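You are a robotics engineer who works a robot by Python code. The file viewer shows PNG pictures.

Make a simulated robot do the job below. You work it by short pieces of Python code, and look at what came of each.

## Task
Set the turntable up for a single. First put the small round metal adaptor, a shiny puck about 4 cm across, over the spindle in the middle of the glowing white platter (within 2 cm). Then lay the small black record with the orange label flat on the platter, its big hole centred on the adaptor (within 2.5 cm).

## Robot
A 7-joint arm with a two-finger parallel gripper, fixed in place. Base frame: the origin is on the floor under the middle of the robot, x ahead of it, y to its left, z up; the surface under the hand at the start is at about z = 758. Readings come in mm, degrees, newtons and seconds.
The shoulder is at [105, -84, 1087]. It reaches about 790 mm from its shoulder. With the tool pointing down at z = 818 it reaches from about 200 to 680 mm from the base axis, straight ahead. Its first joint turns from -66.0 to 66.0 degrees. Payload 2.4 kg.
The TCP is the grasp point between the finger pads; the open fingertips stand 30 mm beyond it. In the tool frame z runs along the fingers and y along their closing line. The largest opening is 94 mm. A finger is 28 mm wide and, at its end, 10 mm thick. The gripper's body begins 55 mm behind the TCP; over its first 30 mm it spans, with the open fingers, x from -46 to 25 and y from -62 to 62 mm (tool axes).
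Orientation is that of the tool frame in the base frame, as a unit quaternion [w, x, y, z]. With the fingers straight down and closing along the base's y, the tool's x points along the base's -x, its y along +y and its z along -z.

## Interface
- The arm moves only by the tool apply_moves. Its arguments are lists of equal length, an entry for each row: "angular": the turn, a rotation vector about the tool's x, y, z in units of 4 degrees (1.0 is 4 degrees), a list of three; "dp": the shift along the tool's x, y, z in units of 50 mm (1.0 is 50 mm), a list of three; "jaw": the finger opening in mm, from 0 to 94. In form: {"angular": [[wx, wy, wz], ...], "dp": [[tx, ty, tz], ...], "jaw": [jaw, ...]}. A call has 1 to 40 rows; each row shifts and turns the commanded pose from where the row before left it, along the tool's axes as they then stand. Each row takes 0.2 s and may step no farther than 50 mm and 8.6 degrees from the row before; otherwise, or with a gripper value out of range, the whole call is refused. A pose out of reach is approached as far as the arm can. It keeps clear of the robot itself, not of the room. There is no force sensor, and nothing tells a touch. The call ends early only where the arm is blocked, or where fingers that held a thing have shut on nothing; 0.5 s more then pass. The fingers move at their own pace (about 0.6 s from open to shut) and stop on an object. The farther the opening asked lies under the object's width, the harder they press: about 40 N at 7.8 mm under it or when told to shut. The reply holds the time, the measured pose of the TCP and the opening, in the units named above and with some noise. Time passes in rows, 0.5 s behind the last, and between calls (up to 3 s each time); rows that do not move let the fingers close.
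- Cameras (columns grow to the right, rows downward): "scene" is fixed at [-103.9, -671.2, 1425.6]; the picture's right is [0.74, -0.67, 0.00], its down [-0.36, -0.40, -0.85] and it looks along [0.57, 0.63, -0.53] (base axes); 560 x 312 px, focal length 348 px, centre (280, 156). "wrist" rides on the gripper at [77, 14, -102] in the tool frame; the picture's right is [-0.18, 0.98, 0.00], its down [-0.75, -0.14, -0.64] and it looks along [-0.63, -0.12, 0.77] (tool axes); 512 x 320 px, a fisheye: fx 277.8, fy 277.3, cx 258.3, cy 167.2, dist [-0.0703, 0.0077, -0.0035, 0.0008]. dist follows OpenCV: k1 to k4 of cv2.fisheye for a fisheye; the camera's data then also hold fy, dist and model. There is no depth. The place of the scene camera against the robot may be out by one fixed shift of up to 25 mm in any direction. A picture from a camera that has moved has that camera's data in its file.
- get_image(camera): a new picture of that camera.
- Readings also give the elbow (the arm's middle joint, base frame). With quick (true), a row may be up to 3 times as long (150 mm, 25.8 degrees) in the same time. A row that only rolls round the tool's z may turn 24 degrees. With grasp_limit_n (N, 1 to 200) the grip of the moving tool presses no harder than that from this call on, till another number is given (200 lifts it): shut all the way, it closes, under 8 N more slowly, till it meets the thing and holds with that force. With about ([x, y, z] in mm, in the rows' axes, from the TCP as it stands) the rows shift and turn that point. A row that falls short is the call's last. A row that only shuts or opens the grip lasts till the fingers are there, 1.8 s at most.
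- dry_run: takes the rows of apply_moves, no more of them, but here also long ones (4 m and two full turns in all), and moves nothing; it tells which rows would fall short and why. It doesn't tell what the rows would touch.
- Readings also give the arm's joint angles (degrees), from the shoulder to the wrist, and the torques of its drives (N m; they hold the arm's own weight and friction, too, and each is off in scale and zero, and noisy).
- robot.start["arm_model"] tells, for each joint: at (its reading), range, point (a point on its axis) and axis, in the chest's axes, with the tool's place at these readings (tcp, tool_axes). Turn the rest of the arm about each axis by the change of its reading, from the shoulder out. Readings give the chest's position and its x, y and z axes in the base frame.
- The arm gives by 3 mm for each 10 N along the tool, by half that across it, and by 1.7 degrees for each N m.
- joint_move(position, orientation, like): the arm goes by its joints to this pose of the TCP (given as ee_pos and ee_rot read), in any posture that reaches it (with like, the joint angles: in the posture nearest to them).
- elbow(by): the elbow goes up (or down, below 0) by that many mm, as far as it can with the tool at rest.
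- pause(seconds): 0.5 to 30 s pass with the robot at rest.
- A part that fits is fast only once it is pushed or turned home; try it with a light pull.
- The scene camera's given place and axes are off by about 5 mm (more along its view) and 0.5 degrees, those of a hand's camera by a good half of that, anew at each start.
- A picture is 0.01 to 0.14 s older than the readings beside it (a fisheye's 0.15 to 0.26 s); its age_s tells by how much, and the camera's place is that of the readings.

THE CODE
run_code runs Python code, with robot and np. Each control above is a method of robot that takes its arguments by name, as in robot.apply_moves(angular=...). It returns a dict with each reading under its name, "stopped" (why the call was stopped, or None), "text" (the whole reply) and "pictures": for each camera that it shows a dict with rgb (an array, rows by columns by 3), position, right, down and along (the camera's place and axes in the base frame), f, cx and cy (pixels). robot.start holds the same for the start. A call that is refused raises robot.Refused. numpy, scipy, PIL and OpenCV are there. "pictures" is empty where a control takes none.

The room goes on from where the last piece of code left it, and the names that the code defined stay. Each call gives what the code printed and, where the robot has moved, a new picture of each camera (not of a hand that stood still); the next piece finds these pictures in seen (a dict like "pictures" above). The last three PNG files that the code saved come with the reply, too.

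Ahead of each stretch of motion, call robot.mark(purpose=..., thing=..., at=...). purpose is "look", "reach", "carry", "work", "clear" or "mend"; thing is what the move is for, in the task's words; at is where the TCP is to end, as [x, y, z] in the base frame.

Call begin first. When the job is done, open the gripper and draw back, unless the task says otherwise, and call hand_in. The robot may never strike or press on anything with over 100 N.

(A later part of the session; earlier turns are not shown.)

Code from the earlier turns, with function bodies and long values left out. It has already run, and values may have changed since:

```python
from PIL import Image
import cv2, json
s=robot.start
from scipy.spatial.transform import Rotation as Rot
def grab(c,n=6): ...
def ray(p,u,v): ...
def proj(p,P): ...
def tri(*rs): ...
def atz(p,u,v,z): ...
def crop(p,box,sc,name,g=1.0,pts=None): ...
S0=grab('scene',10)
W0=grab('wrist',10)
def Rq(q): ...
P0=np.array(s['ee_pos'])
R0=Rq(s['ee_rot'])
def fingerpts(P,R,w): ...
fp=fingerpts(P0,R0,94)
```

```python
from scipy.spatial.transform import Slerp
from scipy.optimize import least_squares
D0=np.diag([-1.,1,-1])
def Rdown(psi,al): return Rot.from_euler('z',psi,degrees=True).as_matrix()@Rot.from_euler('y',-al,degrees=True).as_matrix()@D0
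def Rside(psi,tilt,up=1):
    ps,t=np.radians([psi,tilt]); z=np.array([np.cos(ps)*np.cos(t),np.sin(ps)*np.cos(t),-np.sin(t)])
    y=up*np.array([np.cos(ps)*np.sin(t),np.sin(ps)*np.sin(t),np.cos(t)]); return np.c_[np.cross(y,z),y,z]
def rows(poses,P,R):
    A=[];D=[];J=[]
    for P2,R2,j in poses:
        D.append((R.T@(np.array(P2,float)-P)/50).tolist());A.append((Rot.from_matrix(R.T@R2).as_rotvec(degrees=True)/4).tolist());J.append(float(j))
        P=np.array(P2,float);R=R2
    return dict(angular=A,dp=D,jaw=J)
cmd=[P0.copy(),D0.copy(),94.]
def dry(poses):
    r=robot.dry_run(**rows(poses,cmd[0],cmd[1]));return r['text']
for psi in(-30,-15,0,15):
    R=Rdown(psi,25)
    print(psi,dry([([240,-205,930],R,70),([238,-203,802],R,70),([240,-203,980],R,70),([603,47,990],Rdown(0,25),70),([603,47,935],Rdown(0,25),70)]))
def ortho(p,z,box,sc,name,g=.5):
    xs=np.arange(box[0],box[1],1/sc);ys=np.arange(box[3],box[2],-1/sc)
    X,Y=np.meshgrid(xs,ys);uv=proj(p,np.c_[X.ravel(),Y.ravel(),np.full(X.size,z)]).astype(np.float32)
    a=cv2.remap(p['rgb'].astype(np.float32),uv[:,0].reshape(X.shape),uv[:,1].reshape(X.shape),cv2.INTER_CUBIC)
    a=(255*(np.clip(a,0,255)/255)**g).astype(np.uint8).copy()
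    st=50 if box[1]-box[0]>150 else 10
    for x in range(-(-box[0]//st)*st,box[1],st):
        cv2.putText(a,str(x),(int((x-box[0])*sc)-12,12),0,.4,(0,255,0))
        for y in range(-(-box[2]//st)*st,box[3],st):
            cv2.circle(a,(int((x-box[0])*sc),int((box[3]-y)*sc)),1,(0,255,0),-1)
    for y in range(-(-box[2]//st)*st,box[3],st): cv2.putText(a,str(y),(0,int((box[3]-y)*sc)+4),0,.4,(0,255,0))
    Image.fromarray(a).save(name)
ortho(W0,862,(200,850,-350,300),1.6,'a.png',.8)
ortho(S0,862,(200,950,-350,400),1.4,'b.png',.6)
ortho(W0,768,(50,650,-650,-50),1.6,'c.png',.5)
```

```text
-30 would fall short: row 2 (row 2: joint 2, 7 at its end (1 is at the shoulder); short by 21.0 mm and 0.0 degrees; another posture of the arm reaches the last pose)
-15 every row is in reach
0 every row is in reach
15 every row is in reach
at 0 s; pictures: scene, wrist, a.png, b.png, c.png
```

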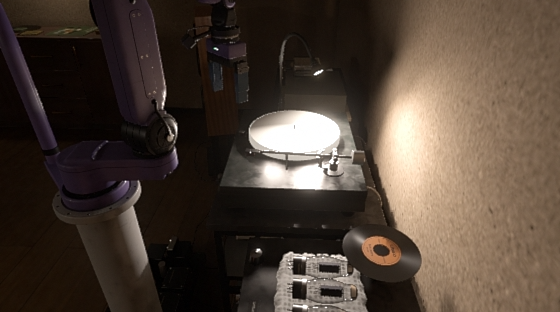

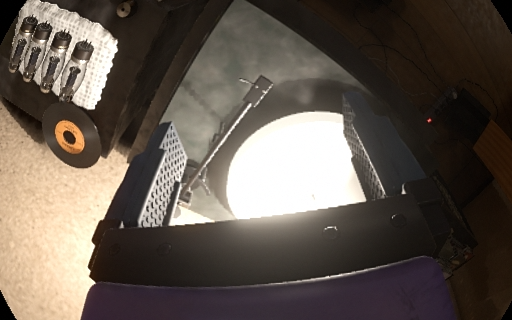

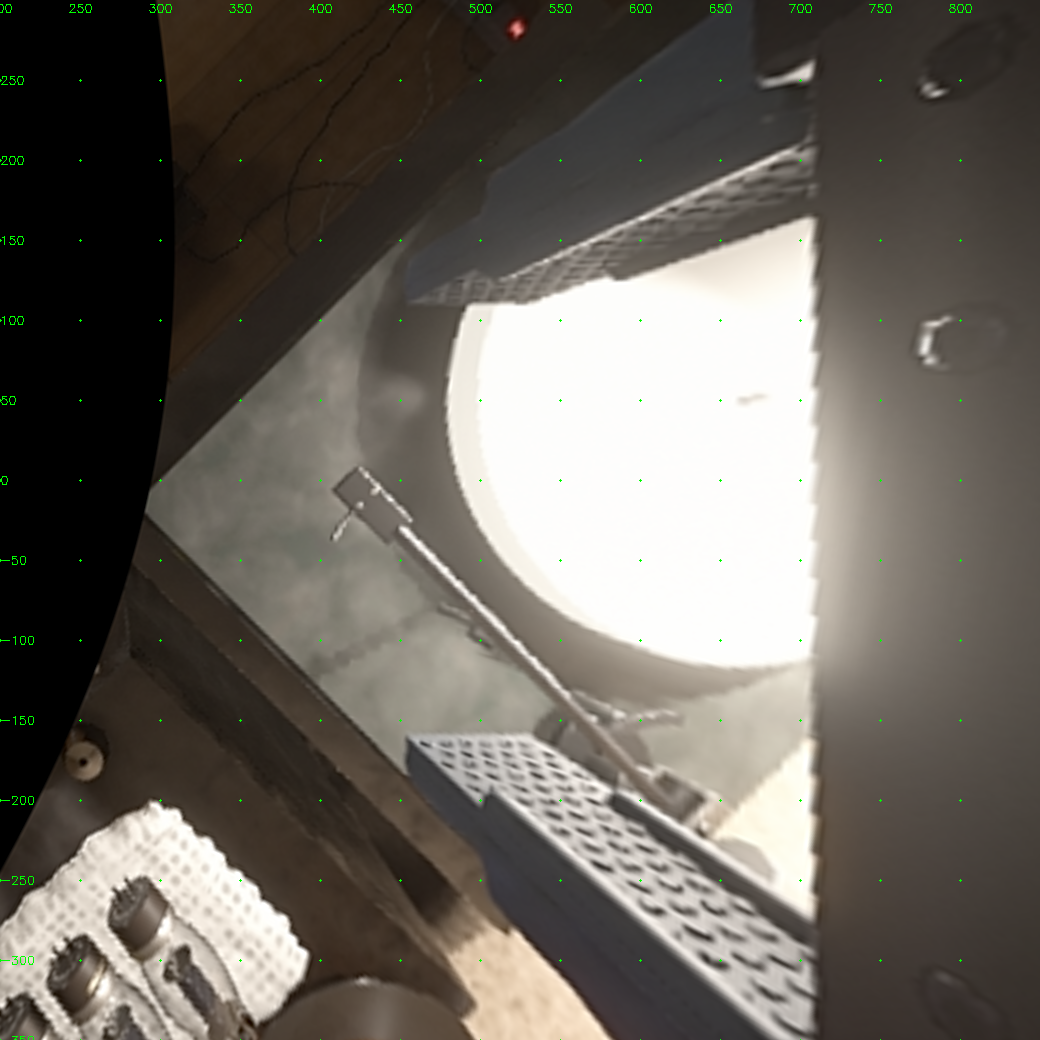

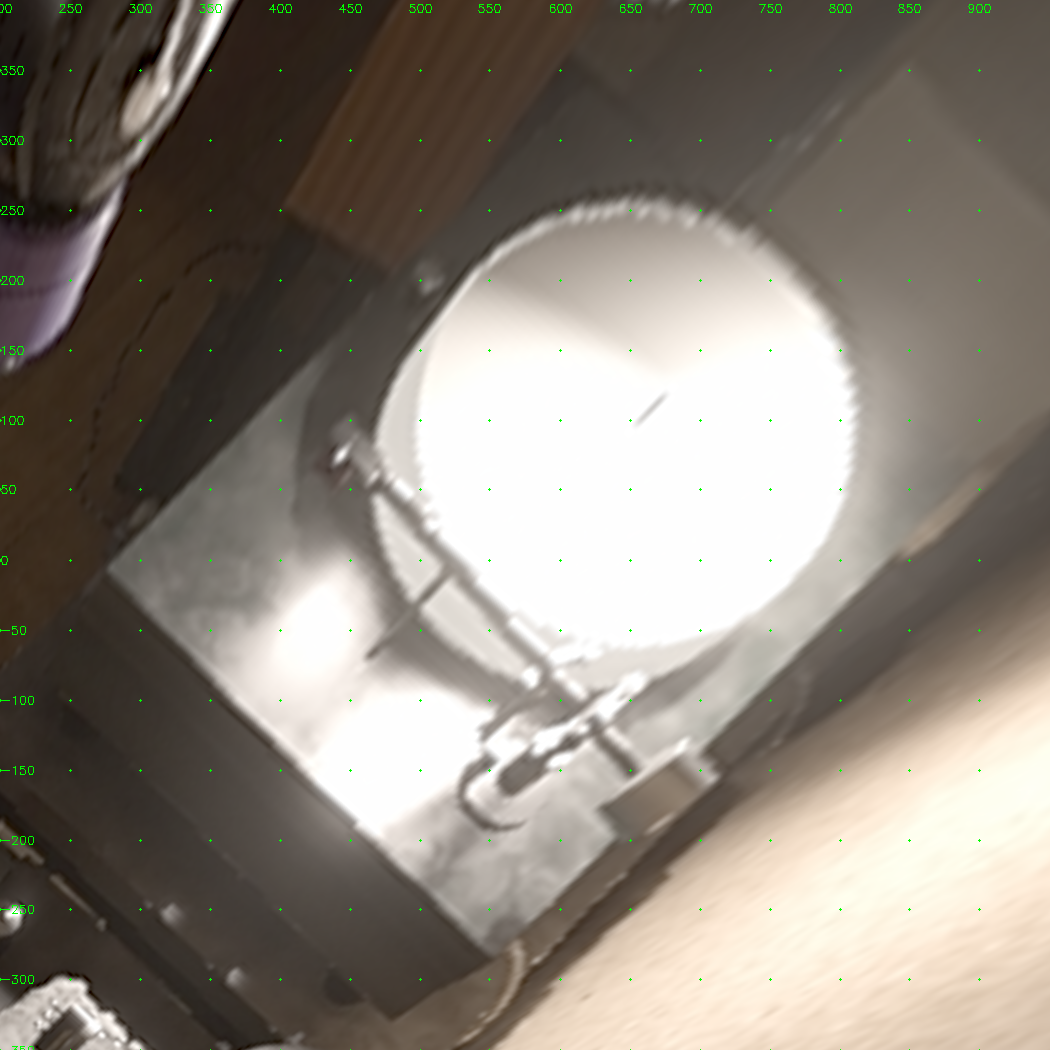

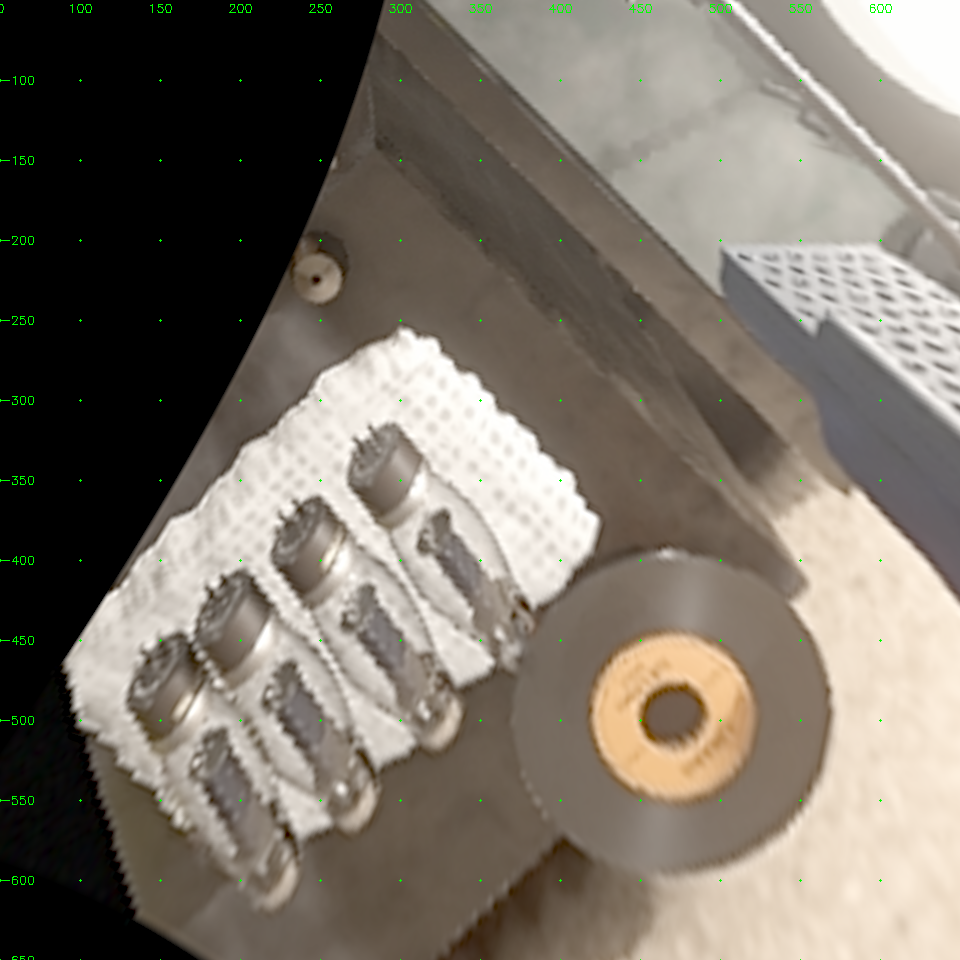

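```python
Ct=D0.T@(W0['position']-P0);Rt=D0.T@np.c_[W0['right'],W0['down'],W0['along']]
print(Ct,Rt)
def vcam(P,R):
    p=dict(W0);p['position']=np.array(P)+R@Ct;M=R@Rt;p['right'],p['down'],p['along']=M.T;return p
a=cv2.resize((255*(W0['rgb']/255)**.5).astype(np.uint8),None,fx=3,fy=3)
th=np.linspace(0,2*np.pi,40)
def circ(c,r,n=40):
    t=np.linspace(0,2*np.pi,n,endpoint=False);return np.c_[c[0]+r*np.cos(t),c[1]+r*np.sin(t),np.full(n,c[2])]
for psi,col in[(-15,(255,0,0)),(5,(0,255,0)),(20,(0,0,255))]:
    R=Rdown(psi,25)
    for h in(0,60,130):
        p=vcam(np.array([238,-205,802])+[0,0,h],R)
        for u,v in proj(p,np.r_[circ([435,-416,836],86),[[435,-416,z] for z in range(766,836,5)],circ([693,48,1068],15),circ([244,-207,796],15)]): cv2.circle(a,(int(u*3),int(v*3)),2,col,-1)
Image.fromarray(a).save('a.png')
am=s['arm_model']
def fk(q):
    T=np.eye(4);pts=[]
    for i in range(7):
        ax=np.array(am['axis'][i]);ax/=np.linalg.norm(ax);pt=np.array(am['point'][i])+[0,0,1120.8]
        pts.append(T[:3,:3]@pt+T[:3,3])
        M=np.eye(4);M[:3,:3]=Rot.from_rotvec(ax*np.radians(q[i]-am['at'][i])).as_matrix();M[:3,3]=pt-M[:3,:3]@pt;T=T@M
    return T[:3,:3]@(np.array(am['tcp'])+[0,0,1120.8])+T[:3,3],T[:3,:3]@np.array(am['tool_axes']).T,np.array(pts)
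rg=np.array(am['range'])
def ik(P,R,q0,q1=None):
    def f(q):
        p,r,_=fk(q);return np.r_[p-P,3*Rot.from_matrix(r.T@R).as_rotvec(degrees=True),0.003*(q-q0),0 if q1 is None else (q[0]-q1)]
    r=least_squares(f,np.clip(q0,rg[:,0]+.1,rg[:,1]-.1),bounds=(rg[:,0],rg[:,1]));return r.x.round(1),round(np.linalg.norm(r.fun[:6]),1)
qs=np.array(s['joint angles'])
for psi in(-15,5,20): print(psi,ik(np.array([238,-205,802]),Rdown(psi,25),qs))
for up in(1,-1):
  for psi in(-45,-60,-75):
    R=Rside(psi,10,up)
    for q1 in(-30,0,30):
        print(up,psi,ik(np.array([435,-416,840])-95*R[:,2],R,np.array([0,60,30,100,0,-50,-90.*up]),q1),ik(np.array([610,47,918])-95*R[:,2],R,np.array([0,-30,30,100,-90,70,-90.*up]),q1))
```

```text
[  77.4   14.6 -103.4] [[-0.1842 -0.7538 -0.6308]
 [ 0.9829 -0.1421 -0.1172]
 [-0.0013 -0.6415  0.7671]]
-15 (array([ 64. , -29. ,  68.7, 147. , -11.8, -56.2, -12.2]), np.float64(26.9))
5 (array([ 64. , -18.2,  66.7, 147. , -27. , -50.7, -31.1]), np.float64(15.5))
20 (array([ 64. , -15.2,  64.5, 147. , -34. , -45.6, -41.9]), np.float64(4.1))
1 -45 (array([ -64. ,  123.6,   69.6,   67.7, -104.9,  -10.1, -172. ]), np.float64(127.2)) (array([ -30. ,   -2.4,   63. ,  107.2, -100.7,   78. ,  -99.7]), np.float64(0.0))
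1 -45 (array([ -64. ,  123.6,   69.6,   67.7, -104.9,  -10.1, -172. ]), np.float64(127.2)) (array([  -0. ,  -42.7,   64.7,  100.3,  -89.6,   79.8, -105.3]), np.float64(0.0))
1 -45 (array([ -64. ,  123.6,   69.6,   67.7, -104.9,  -10.1, -172. ]), np.float64(127.2)) (array([  30. ,  -77.6,   70.1,   82.5,  -83. ,   82.4, -117.7]), np.float64(0.0))
1 -60 (array([-30. ,  83.2,  76.9, 108.4,   6.8, -85.2,  90.6]), np.float64(0.0)) (array([ -30. ,   -3.3,   68.8,   86.3,  -82.8,   82.3, -115.1]), np.float64(0.0))
1 -60 (array([ -0. ,  46.7,  78.3, 120.6,  13.3, -98.4,  94.3]), np.float64(0.0)) (array([  -0. ,  -41.8,   71.9,   77.4,  -74.8,   87.4, -120. ]), np.float64(0.0))
1 -60 (array([  30. ,   -0.4,   80. ,  125.2,   30.6, -101.8,  102.7]), np.float64(0.0)) (array([  30. ,  -76.1,   81.9,   51.8,  -71.6,   94.5, -134.1]), np.float64(0.0))
1 -75 (array([-30. ,  69.9,  77.2, 102.3,  35.1, -79.6,  89.7]), np.float64(0.0)) (array([ -30. ,   -1.7,   79.3,   58.1,  -71. ,   93.6, -130.5]), np.float64(0.0))
1 -75 (array([ -0. ,  31.3,  77.1, 113.8,  43. , -88. ,  97.6]), np.float64(0.0)) (array([  -0. ,  -39.1,   85.1,   44.3,  -66.6,  101.5, -136. ]), np.float64(0.0))
1 -75 (array([ 30. , -13.9,  77.4, 115.9,  57.7, -87. , 101.3]), np.float64(0.0)) (array([  20. ,  -62.4,  100.1,   10.9,  -69.8,  109.4, -152.8]), np.float64(7.4))
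-1 -45 (array([-30. ,  97.6,  77. , 106.1, -22.4, -82.8, -91.2]), np.float64(0.0)) (array([ -30. ,   -2.4,   63. ,  107.2, -100.7,   78. ,   80.3]), np.float64(0.0))
-1 -45 (array([ -0. ,  65.4,  78.1, 119.8, -20.2, -96.8, -96.2]), np.float64(0.0)) (array([ -0. , -42.7,  64.7, 100.3, -89.6,  79.8,  74.7]), np.float64(0.0))
-1 -45 (array([  30. ,   21.6,   81.3,  127.7,   -6.8, -108.8,  -93.4]), np.float64(0.0)) (array([ 30. , -77.6,  70.1,  82.5, -83. ,  82.4,  62.3]), np.float64(0.0))
-1 -60 (array([-29.2,  93.1,  77. , 108.2, 164. ,  85.1,  90.7]), np.float64(38.5)) (array([-30. ,  -3.3,  68.8,  86.3, -82.8,  82.3,  64.9]), np.float64(0.0))
-1 -60 (array([ -9.4,  72.8,  78. , 117.1, 164. ,  95.1,  88. ]), np.float64(40.5)) (array([ -0. , -41.8,  71.9,  77.4, -74.8,  87.4,  60. ]), np.float64(0.0))
-1 -60 (array([  7. ,  54.4,  79.8, 122.7, 164. , 102.6,  86.3]), np.float64(46.4)) (array([ 30. , -76.1,  81.9,  51.8, -71.6,  94.5,  45.9]), np.float64(0.0))
-1 -75 (array([-64. ,  99.8, 109.5,   2. , 104.6, -56.3, 172. ]), np.float64(107.3)) (array([-30. ,  -1.7,  79.3,  58. , -71. ,  93.6,  49.5]), np.float64(0.0))
-1 -75 (array([-64. ,  99.8, 109.5,   2. , 104.6, -56.3, 172. ]), np.float64(107.3)) (array([ -0. , -39.1,  85.1,  44.3, -66.6, 101.5,  44. ]), np.float64(0.0))
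-1 -75 (array([-64. ,  99.8, 109.5,   2. , 104.6, -56.3, 172. ]), np.float64(107.3)) (array([ 20. , -62.4, 100.1,  10.9, -69.8, 109.4,  27.2]), np.float64(7.4))
at 0 s; pictures: a.png
```

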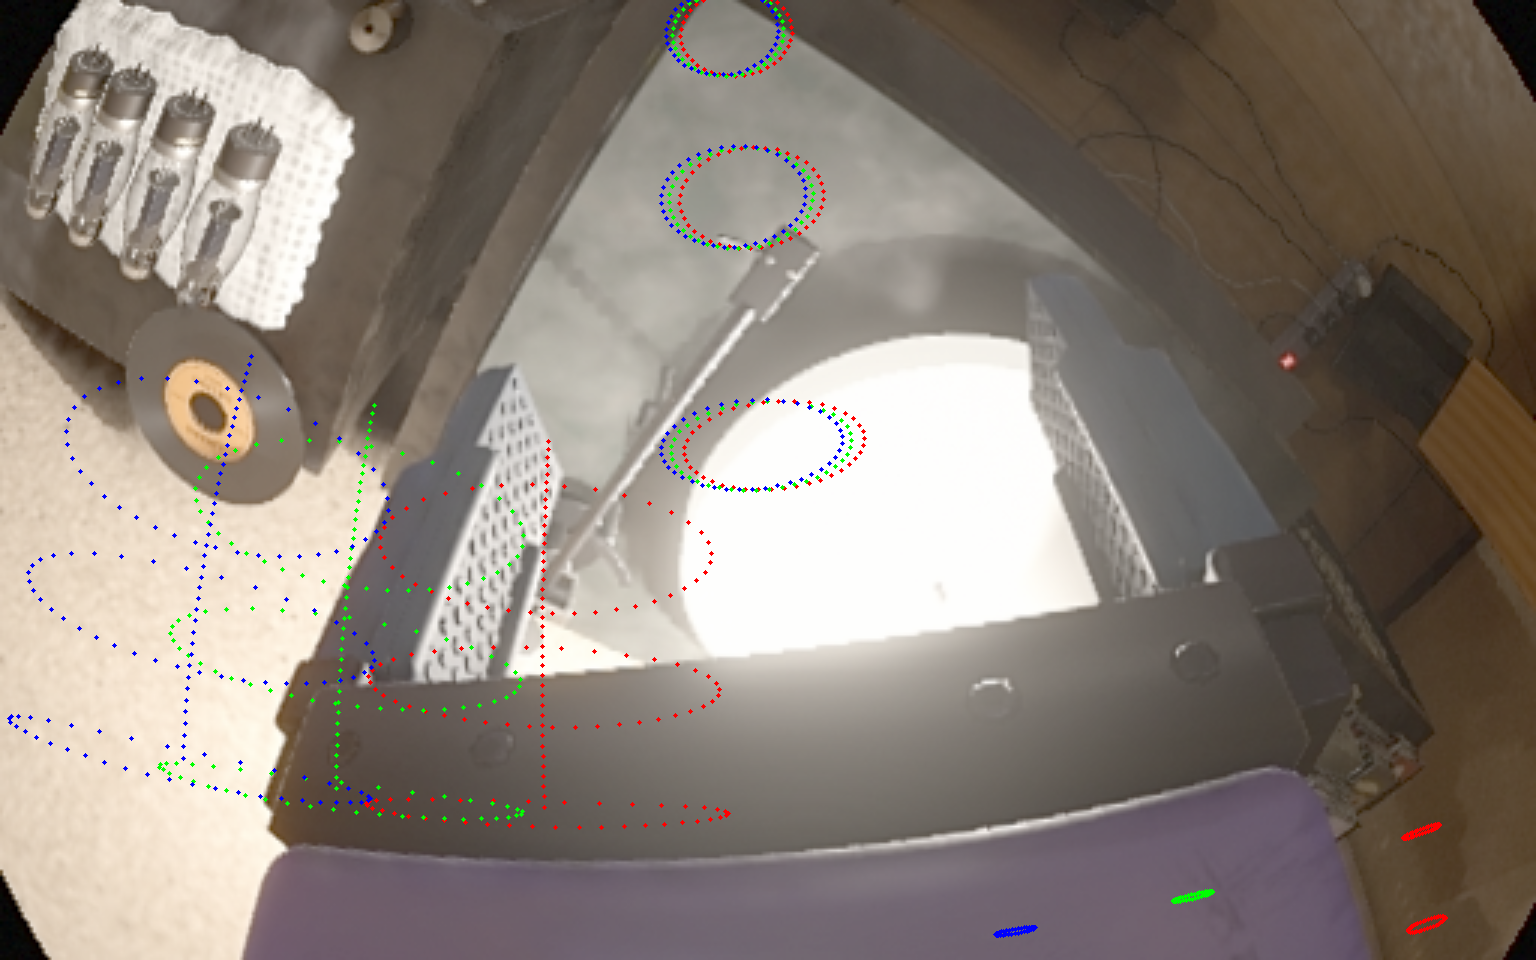

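```python
from scipy.interpolate import CubicSpline, PchipInterpolator
log=[]
def path(wps,vmax=40,wmax=6.5,nmin=3):
    # wps: list of (P,R,jaw) after the present commanded pose; smooth path with eased ends
    W=[tuple(cmd)]+[(np.array(p,float),r,j) for p,r,j in wps]
    L=[max(np.linalg.norm(b[0]-a[0])/vmax,np.degrees(Rot.from_matrix(a[1].T@b[1]).magnitude())/wmax,1e-3) for a,b in zip(W,W[1:])]
    t=np.r_[0,np.cumsum(L)];n=max(nmin,int(np.ceil(t[-1]*1.1+1.6)))
    v=np.ones(n);k=np.arange(n);v=np.minimum(1,np.minimum((k+.8)/2.3,(n-1-k+.6)/2.3));u=np.cumsum(v)/v.sum()*t[-1];u[-1]=t[-1]
    Ps=PchipInterpolator(t,np.array([w[0] for w in W]))(u);Rs=Slerp(t,Rot.from_matrix([w[1] for w in W]))(u).as_matrix();Js=np.interp(u,t,[w[2] for w in W])
    return list(zip(Ps,Rs,Js))
def run(poses,**kw):
    global last
    r=robot.apply_moves(**rows(poses,cmd[0],cmd[1]),**kw);last=r
    cmd[:]=[np.array(poses[-1][0],float),poses[-1][1],poses[-1][2]]
    print(r['text'].split('chest position')[0]);print('stopped',r['stopped'],'err',(np.array(r['ee_pos'])-cmd[0]).round(1),Rot.from_matrix(Rq(r['ee_rot'])@cmd[1].T).as_rotvec(degrees=True).round(2))
    log.append(r);return r
def grab(c,n=6):
    rs=[robot.get_image(camera=c) for i in range(n)];ps=[r['pictures'][c] for r in rs]
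    p=dict(ps[-1]); p['rgb']=np.mean([q['rgb'].astype(float) for q in ps],0)
    for k in ['position','right','down','along']: p[k]=np.mean([q[k] for q in ps],0)
    p['r']=rs[-1]
    return p
RA=Rdown(-15,25)
pl=path([([232,-202,905],RA,76)])
print(len(pl),dry(pl+[([238,-203,802],RA,76)]))
robot.mark(purpose='reach',thing='small round metal adaptor',at=[238,-203,802])
run(pl)
W1=grab('wrist');S1=grab('scene');print(W1['r']['text'])
crop(W1,(0,0,512,320),3,'a.png',.55)
```

```text
11 would fall short: row 6, 7, 8, 9, 10, 11, 12 (row 6: joint 1, 4 at its end (1 is at the shoulder); short by 21.0 mm and 2.0 degrees; another posture of the arm reaches the last pose)
time: 1.9
ee_pos: [290.1, -101.7, 1017.2]
ee_rot: [0.108, 0.064, 0.992, -0.012]
width: 83.2
joint angles: [63.4, -71.5, -3.3, 147.0, -9.4, 24.7, 23.5]
joint torques: [-0.49, 0.26, -3.43, -3.32, -0.06, -0.14, 0.01]
elbow: [70.2, -120.1, 1411.2]
out of reach, approached as far as the arm can: row 6 (row 6: joint 1, 4 at its end (1 is at the shoulder); short by 21.0 mm and 2.0 degrees)
joints allow a turn about the tool's z of: [150.0, -190.0]

stopped None err [ 58.1 100.3 112.2] [ 1.88 12.42  7.46]
taken
at 2 s; pictures: scene, wrist, a.png
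```

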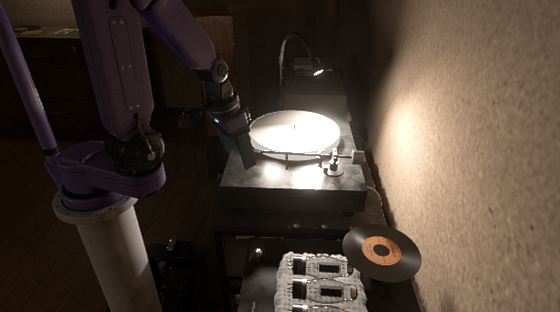

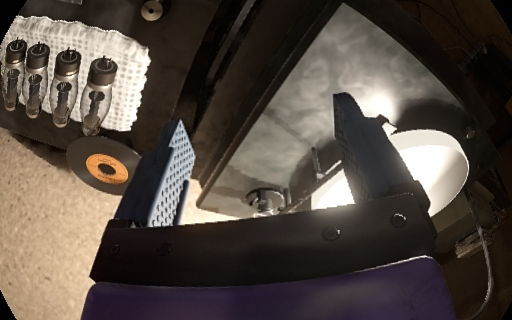

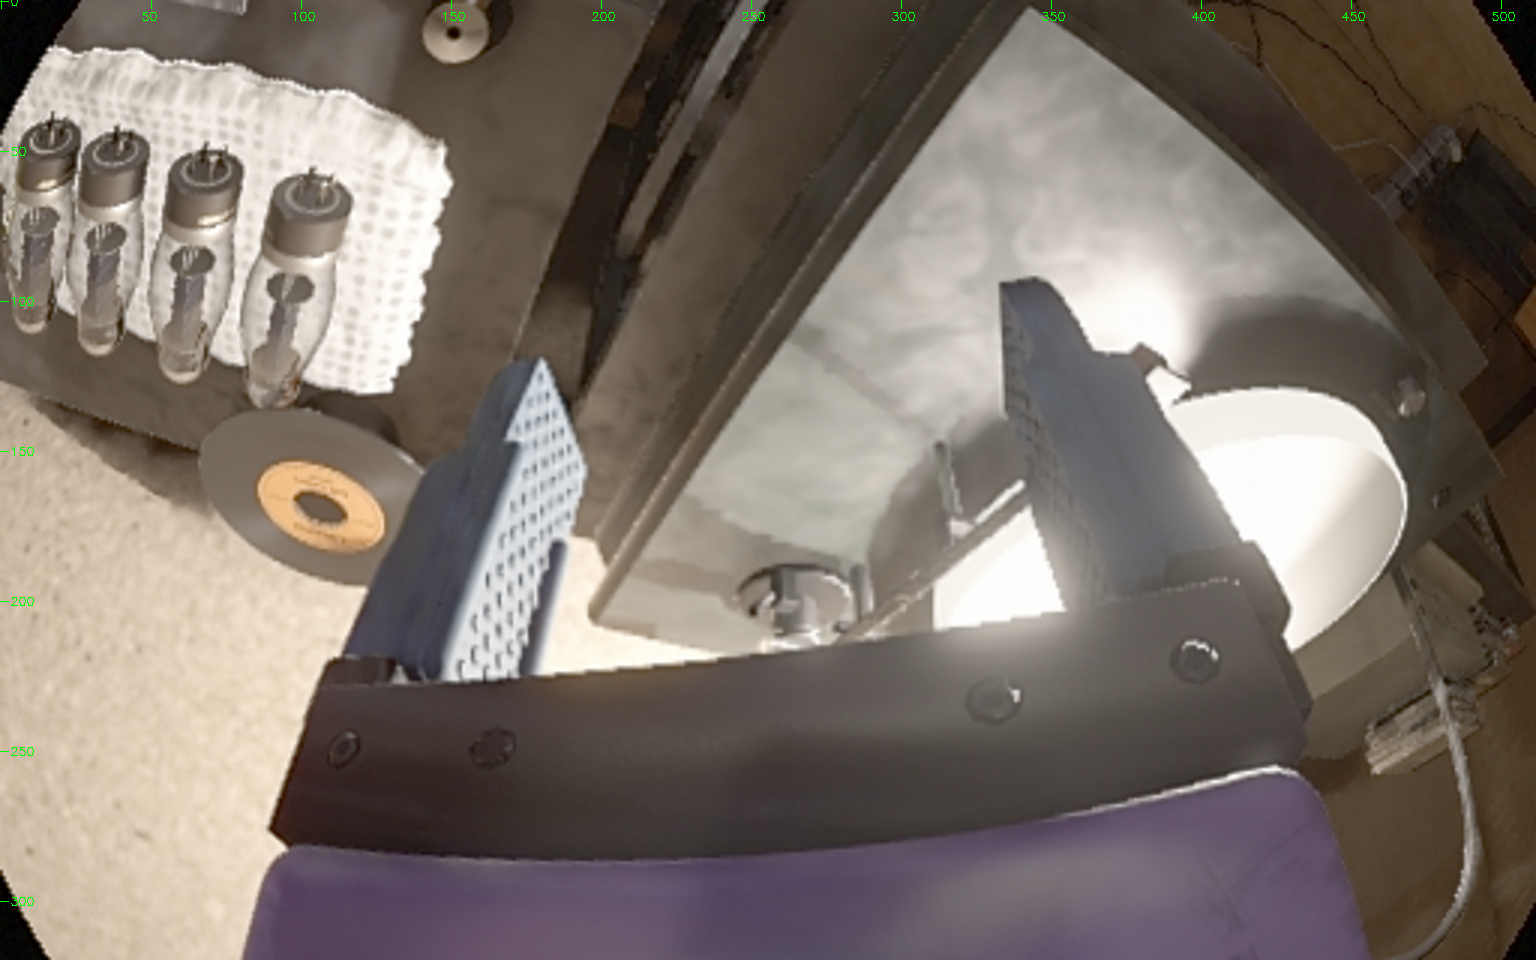

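```python
print('adaptor',tri(ray(W0,122.6,9.2),ray(W1,150.8,10.6)))
print('record',tri(ray(W0,69,136.8),ray(W1,106.6,168.8)))
print('plinth corner',tri(ray(S0,220,186),ray(W1,342.5,2.2)))
print('cloth corner',tri(ray(W0,94,108.5),ray(W1,131,130)))
gw=np.array([(467,190),(477,220),(486,250),(490,280),(485,300),(475,313),(465,318)],float)
gwi=np.concatenate([np.linspace(a,b,20) for a,b in zip(gw,gw[1:])])
Sx=dict(S0);Sx['position']=S0['position']+9*S0['right']-4*S0['down']
for uv in[(281,105),(281,80),(281,58),(284,42),(293,34)]:
    c=[tri(ray(Sx,*uv),ray(W1,*w)) for w in gwi];i=np.argmin([x[1][0] for x in c]);print(uv,gwi[i].round(),c[i])
qn=np.array(last['joint angles'])
PH=np.array([232,-202,905.])
for q1 in(-15,-30):
  for g in([q1,100,50,130,-100,30,50],[q1,100,50,130,70,-30,-130]):
    q,e=ik(PH,RA,np.array(g,float),q1);print('hover',q,e)
    q2,e=ik(np.array([238,-203,802]),RA,q,q1);print('  grasp',q2,e)
    for ps in(0,25): print('  place',ps,ik(np.array([603,47,935]),Rdown(ps,25),np.r_[q1,20,40,90,q[4:]],q1))
    print(np.array([fk(qn+(q-qn)*t)[0] for t in np.linspace(0,1,9)]).round().T)
```

```text
adaptor (array([ 248.7, -211.8,  792.8]), [np.float64(0.1), np.float64(0.1)])
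record (array([ 442.5, -425.4,  831.7]), [np.float64(0.2), np.float64(0.2)])
plinth corner (array([279.1, -14.2, 866.5]), [np.float64(5.3), np.float64(5.3)])
cloth corner (array([ 418.8, -362.4,  781.6]), [np.float64(0.4), np.float64(0.4)])
(281, 105) [468. 193.] (array([787.4, 298.3, 849.7]), [np.float64(0.1), np.float64(0.1)])
(281, 80) [480. 231.] (array([779.7, 289.9, 959.7]), [np.float64(0.2), np.float64(0.2)])
(281, 58) [488. 266.] (array([ 768.4,  277.9, 1050.8]), [np.float64(0.2), np.float64(0.2)])
(284, 42) [478. 310.] (array([ 704.6,  192.6, 1135.2]), [np.float64(0.0), np.float64(0.0)])
(293, 34) [478. 309.] (array([ 790.5,  239.1, 1140.1]), [np.float64(0.0), np.float64(0.0)])
hover [-15.   99.2  32.6 145.2 -73.9 -24.3   5.1] 0.0
  grasp [-15.   97.7  59.1 136.3 -44.7 -33.8 -26.2] 0.0
  place 0 (array([-15. ,  13.2,  42. , 103.1,  -4.4,  10. ,   6. ]), np.float64(0.0))
  place 25 (array([ -15. ,   18.3,   43. ,  100.7, -139.5,  -18. ,  114.9]), np.float64(0.0))
[[ 291.  324.  343.  348.  341.  323.  297.  266.  232.]
 [-101. -142. -178. -207. -226. -236. -234. -223. -202.]
 [1019. 1007.  993.  979.  964.  948.  932.  917.  905.]]
hover [ -15.8  100.    32.5  144.4  103.5   24.  -172. ] 1.3
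  grasp [ -28.9  110.1   57.2  125.1  105.6   24.2 -172. ] 18.8
  place 0 (array([ -13.5,   10.5,   41.8,  103.9,  164. ,   -9.2, -161.5]), np.float64(4.2))
  place 25 (array([-15. ,  18.3,  43. , 100.7,  40.4,  18. , -65. ]), np.float64(0.0))
[[ 291.  304.  317.  328.  335.  332.  316.  283.  232.]
 [-101. -114. -124. -133. -144. -160. -177. -193. -203.]
 [1019. 1002.  988.  975.  963.  951.  938.  923.  906.]]
hover [-30.  111.9  34.2 137.7 -84.7 -23.   19.4] 0.0
  grasp [-30.  110.6  58.3 129.5 -52.5 -29.  -14.7] 0.0
  place 0 (array([-30. ,  32.8,  43.8,  99.1,   5.7,  12.2,  -8.1]), np.float64(0.0))
  place 25 (array([ -30. ,   37.7,   45.2,   95.9, -142. ,  -21.7,  113.8]), np.float64(0.0))
[[ 291.  334.  361.  373.  369.  350.  320.  279.  232.]
 [-101. -140. -174. -202. -222. -232. -232. -222. -202.]
 [1019. 1009.  999.  986.  972.  955.  938.  921.  905.]]
hover [ -30.   111.9   34.2  137.6   95.2   23.  -160.5] 0.0
  grasp [ -38.3  117.5   57.8  122.5  107.9   24.1 -172. ] 12.1
  place 0 (array([ -26.4,   26.7,   43. ,  101.7,  164. ,   -9.6, -164.5]), np.float64(9.1))
  place 25 (array([-30. ,  37.7,  45.3,  95.8,  38. ,  21.8, -66.1]), np.float64(0.0))
[[ 291.  313.  333.  349.  356.  351.  330.  291.  232.]
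 [-101. -113. -121. -130. -141. -156. -173. -190. -202.]
 [1019. 1004.  991.  978.  966.  953.  939.  923.  905.]]
at 2 s; pictures: none, as the robot has not moved
```

```python
def quat(R):
    q=Rot.from_matrix(R).as_quat();return [float(q[3]),float(q[0]),float(q[1]),float(q[2])]
PH=np.array([240,-209.5,880.])
q,e=ik(PH,RA,np.array([-22,105,38,140,-70,-24,5.]),-22);print(q,e)
robot.mark(purpose='reach',thing='small round metal adaptor',at=[240,-209,802])
last=robot.joint_move(position=PH.tolist(),orientation=quat(RA),like=q.tolist());print(last['text'])
cmd[:]=[PH.copy(),RA,83.]
W2=grab('wrist');S2=grab('scene')
crop(W2,(0,0,512,320),3,'a.png',.55)
crop(W2,(200,15,300,95),12,'b.png',.55)
```

```text
[-22.  103.7  39.8 138.6 -69.7 -24.4   3.4] 0.0
time: 8.7
ee_pos: [240.6, -209.3, 880.6]
ee_rot: [0.212, 0.127, 0.969, -0.03]
width: 83.2
joint angles: [-21.7, 103.1, 39.6, 139.0, -68.9, -24.3, 2.7]
joint torques: [0.54, -0.31, -6.35, -0.91, -0.11, -0.6, 0.03]
elbow: [155.5, -154.8, 1329.8]
chest position: [-0.0, 0.1, 1120.8]
chest axes: [[1.0, 0.0, 0.0], [0.0, 1.0, 0.0], [0.0, 0.0, 1.0]]
at 9 s; pictures: scene, wrist, a.png, b.png
```

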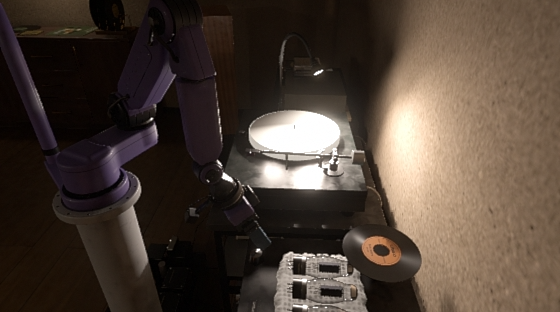

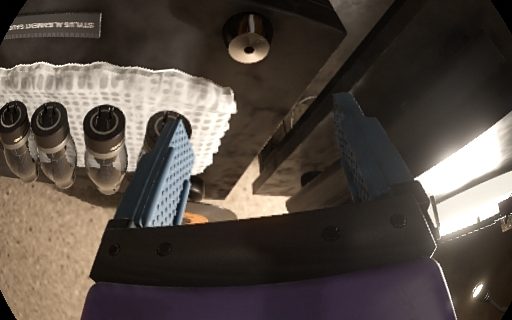

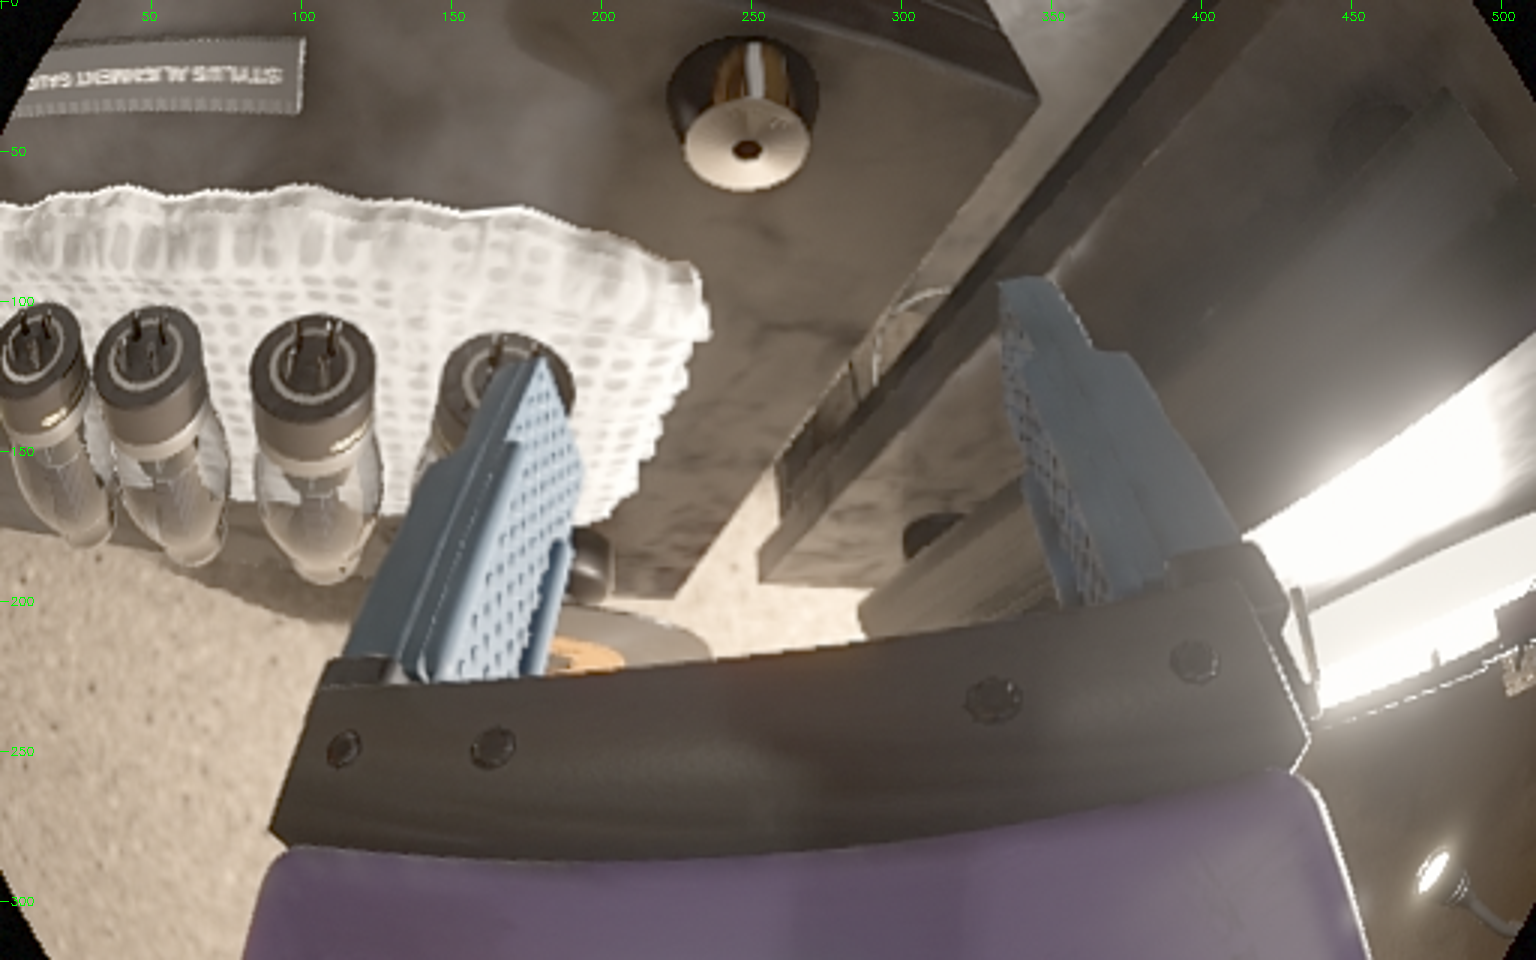

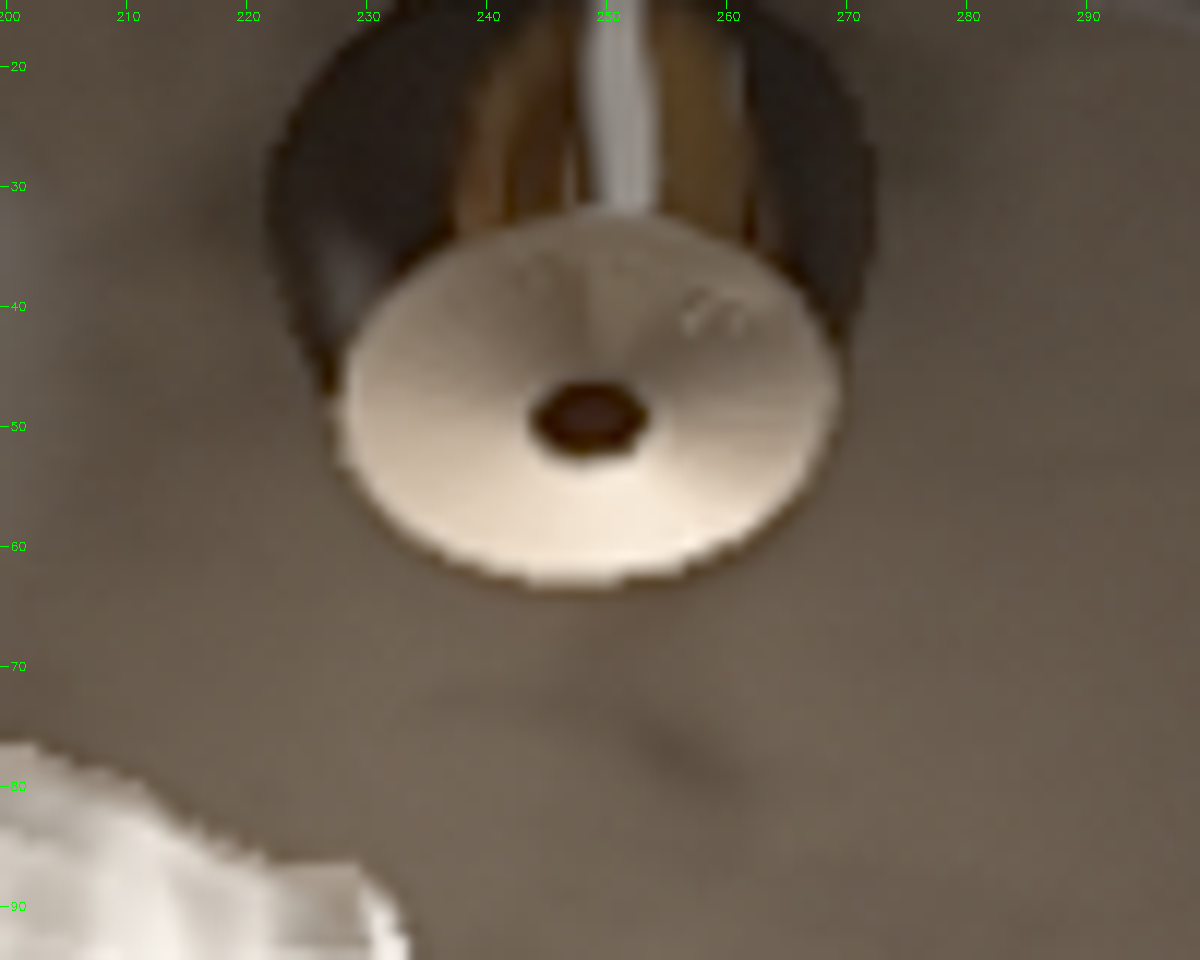

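```python
print('adaptor',tri(ray(W0,122.6,9.2),ray(W1,150.8,10.6),ray(W2,248.6,49.3)))
print('lamp',tri(ray(Sx,318,72),ray(W2,478,290)))
print('spindle',tri(ray(W0,314,199.7),ray(W2,478,216.5)))
def multi(items,sc,name,g=.55,half=12):
    T=[]
    for p,u,v in items:
        u=int(round(u));v=int(round(v))
        a=(255*(np.clip(p['rgb'],0,255)/255.)**g).astype(np.uint8)
        im=np.array(Image.fromarray(a).crop((u-half,v-half,u+half+1,v+half+1)).resize(((2*half+1)*sc,)*2,Image.BICUBIC))
        for i in range(-10,11,5):
            for j in range(-10,11,5): cv2.circle(im,(int((half+i+.5)*sc),int((half+j+.5)*sc)),2 if i==j==0 else 1,(255,0,0) if i==j==0 else (0,255,0),-1)
        cv2.putText(im,f'{u},{v}',(4,14),0,.5,(0,255,255));T.append(im)
    while len(T)%4:T.append(np.zeros_like(T[0]))
    Image.fromarray(np.vstack([np.hstack(T[i:i+4]) for i in range(0,len(T),4)])).save(name)
multi([(W0,171,121),(W0,187,157),(W0,342,93),(W0,343,133),(W1,180,119),(W1,195,155),(W1,333,94),(W1,334,135),(W2,346,33),(W0,168,10),(W2,225,199),(W0,105,157)],14,'a.png')
crop(W2,(430,190,512,320),10,'b.png',1)
crop(W2,(210,0,290,70),14,'c.png',.5)
```

```text
adaptor (array([ 248.7, -212.5,  791.2]), [np.float64(0.1), np.float64(0.2), np.float64(0.1)])
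lamp (array([ 749.5,   74.2, 1052.2]), [np.float64(0.1), np.float64(0.1)])
spindle (array([639.6,  51.7, 895.4]), [np.float64(3.0), np.float64(3.0)])
at 9 s; pictures: a.png, b.png, c.png
```

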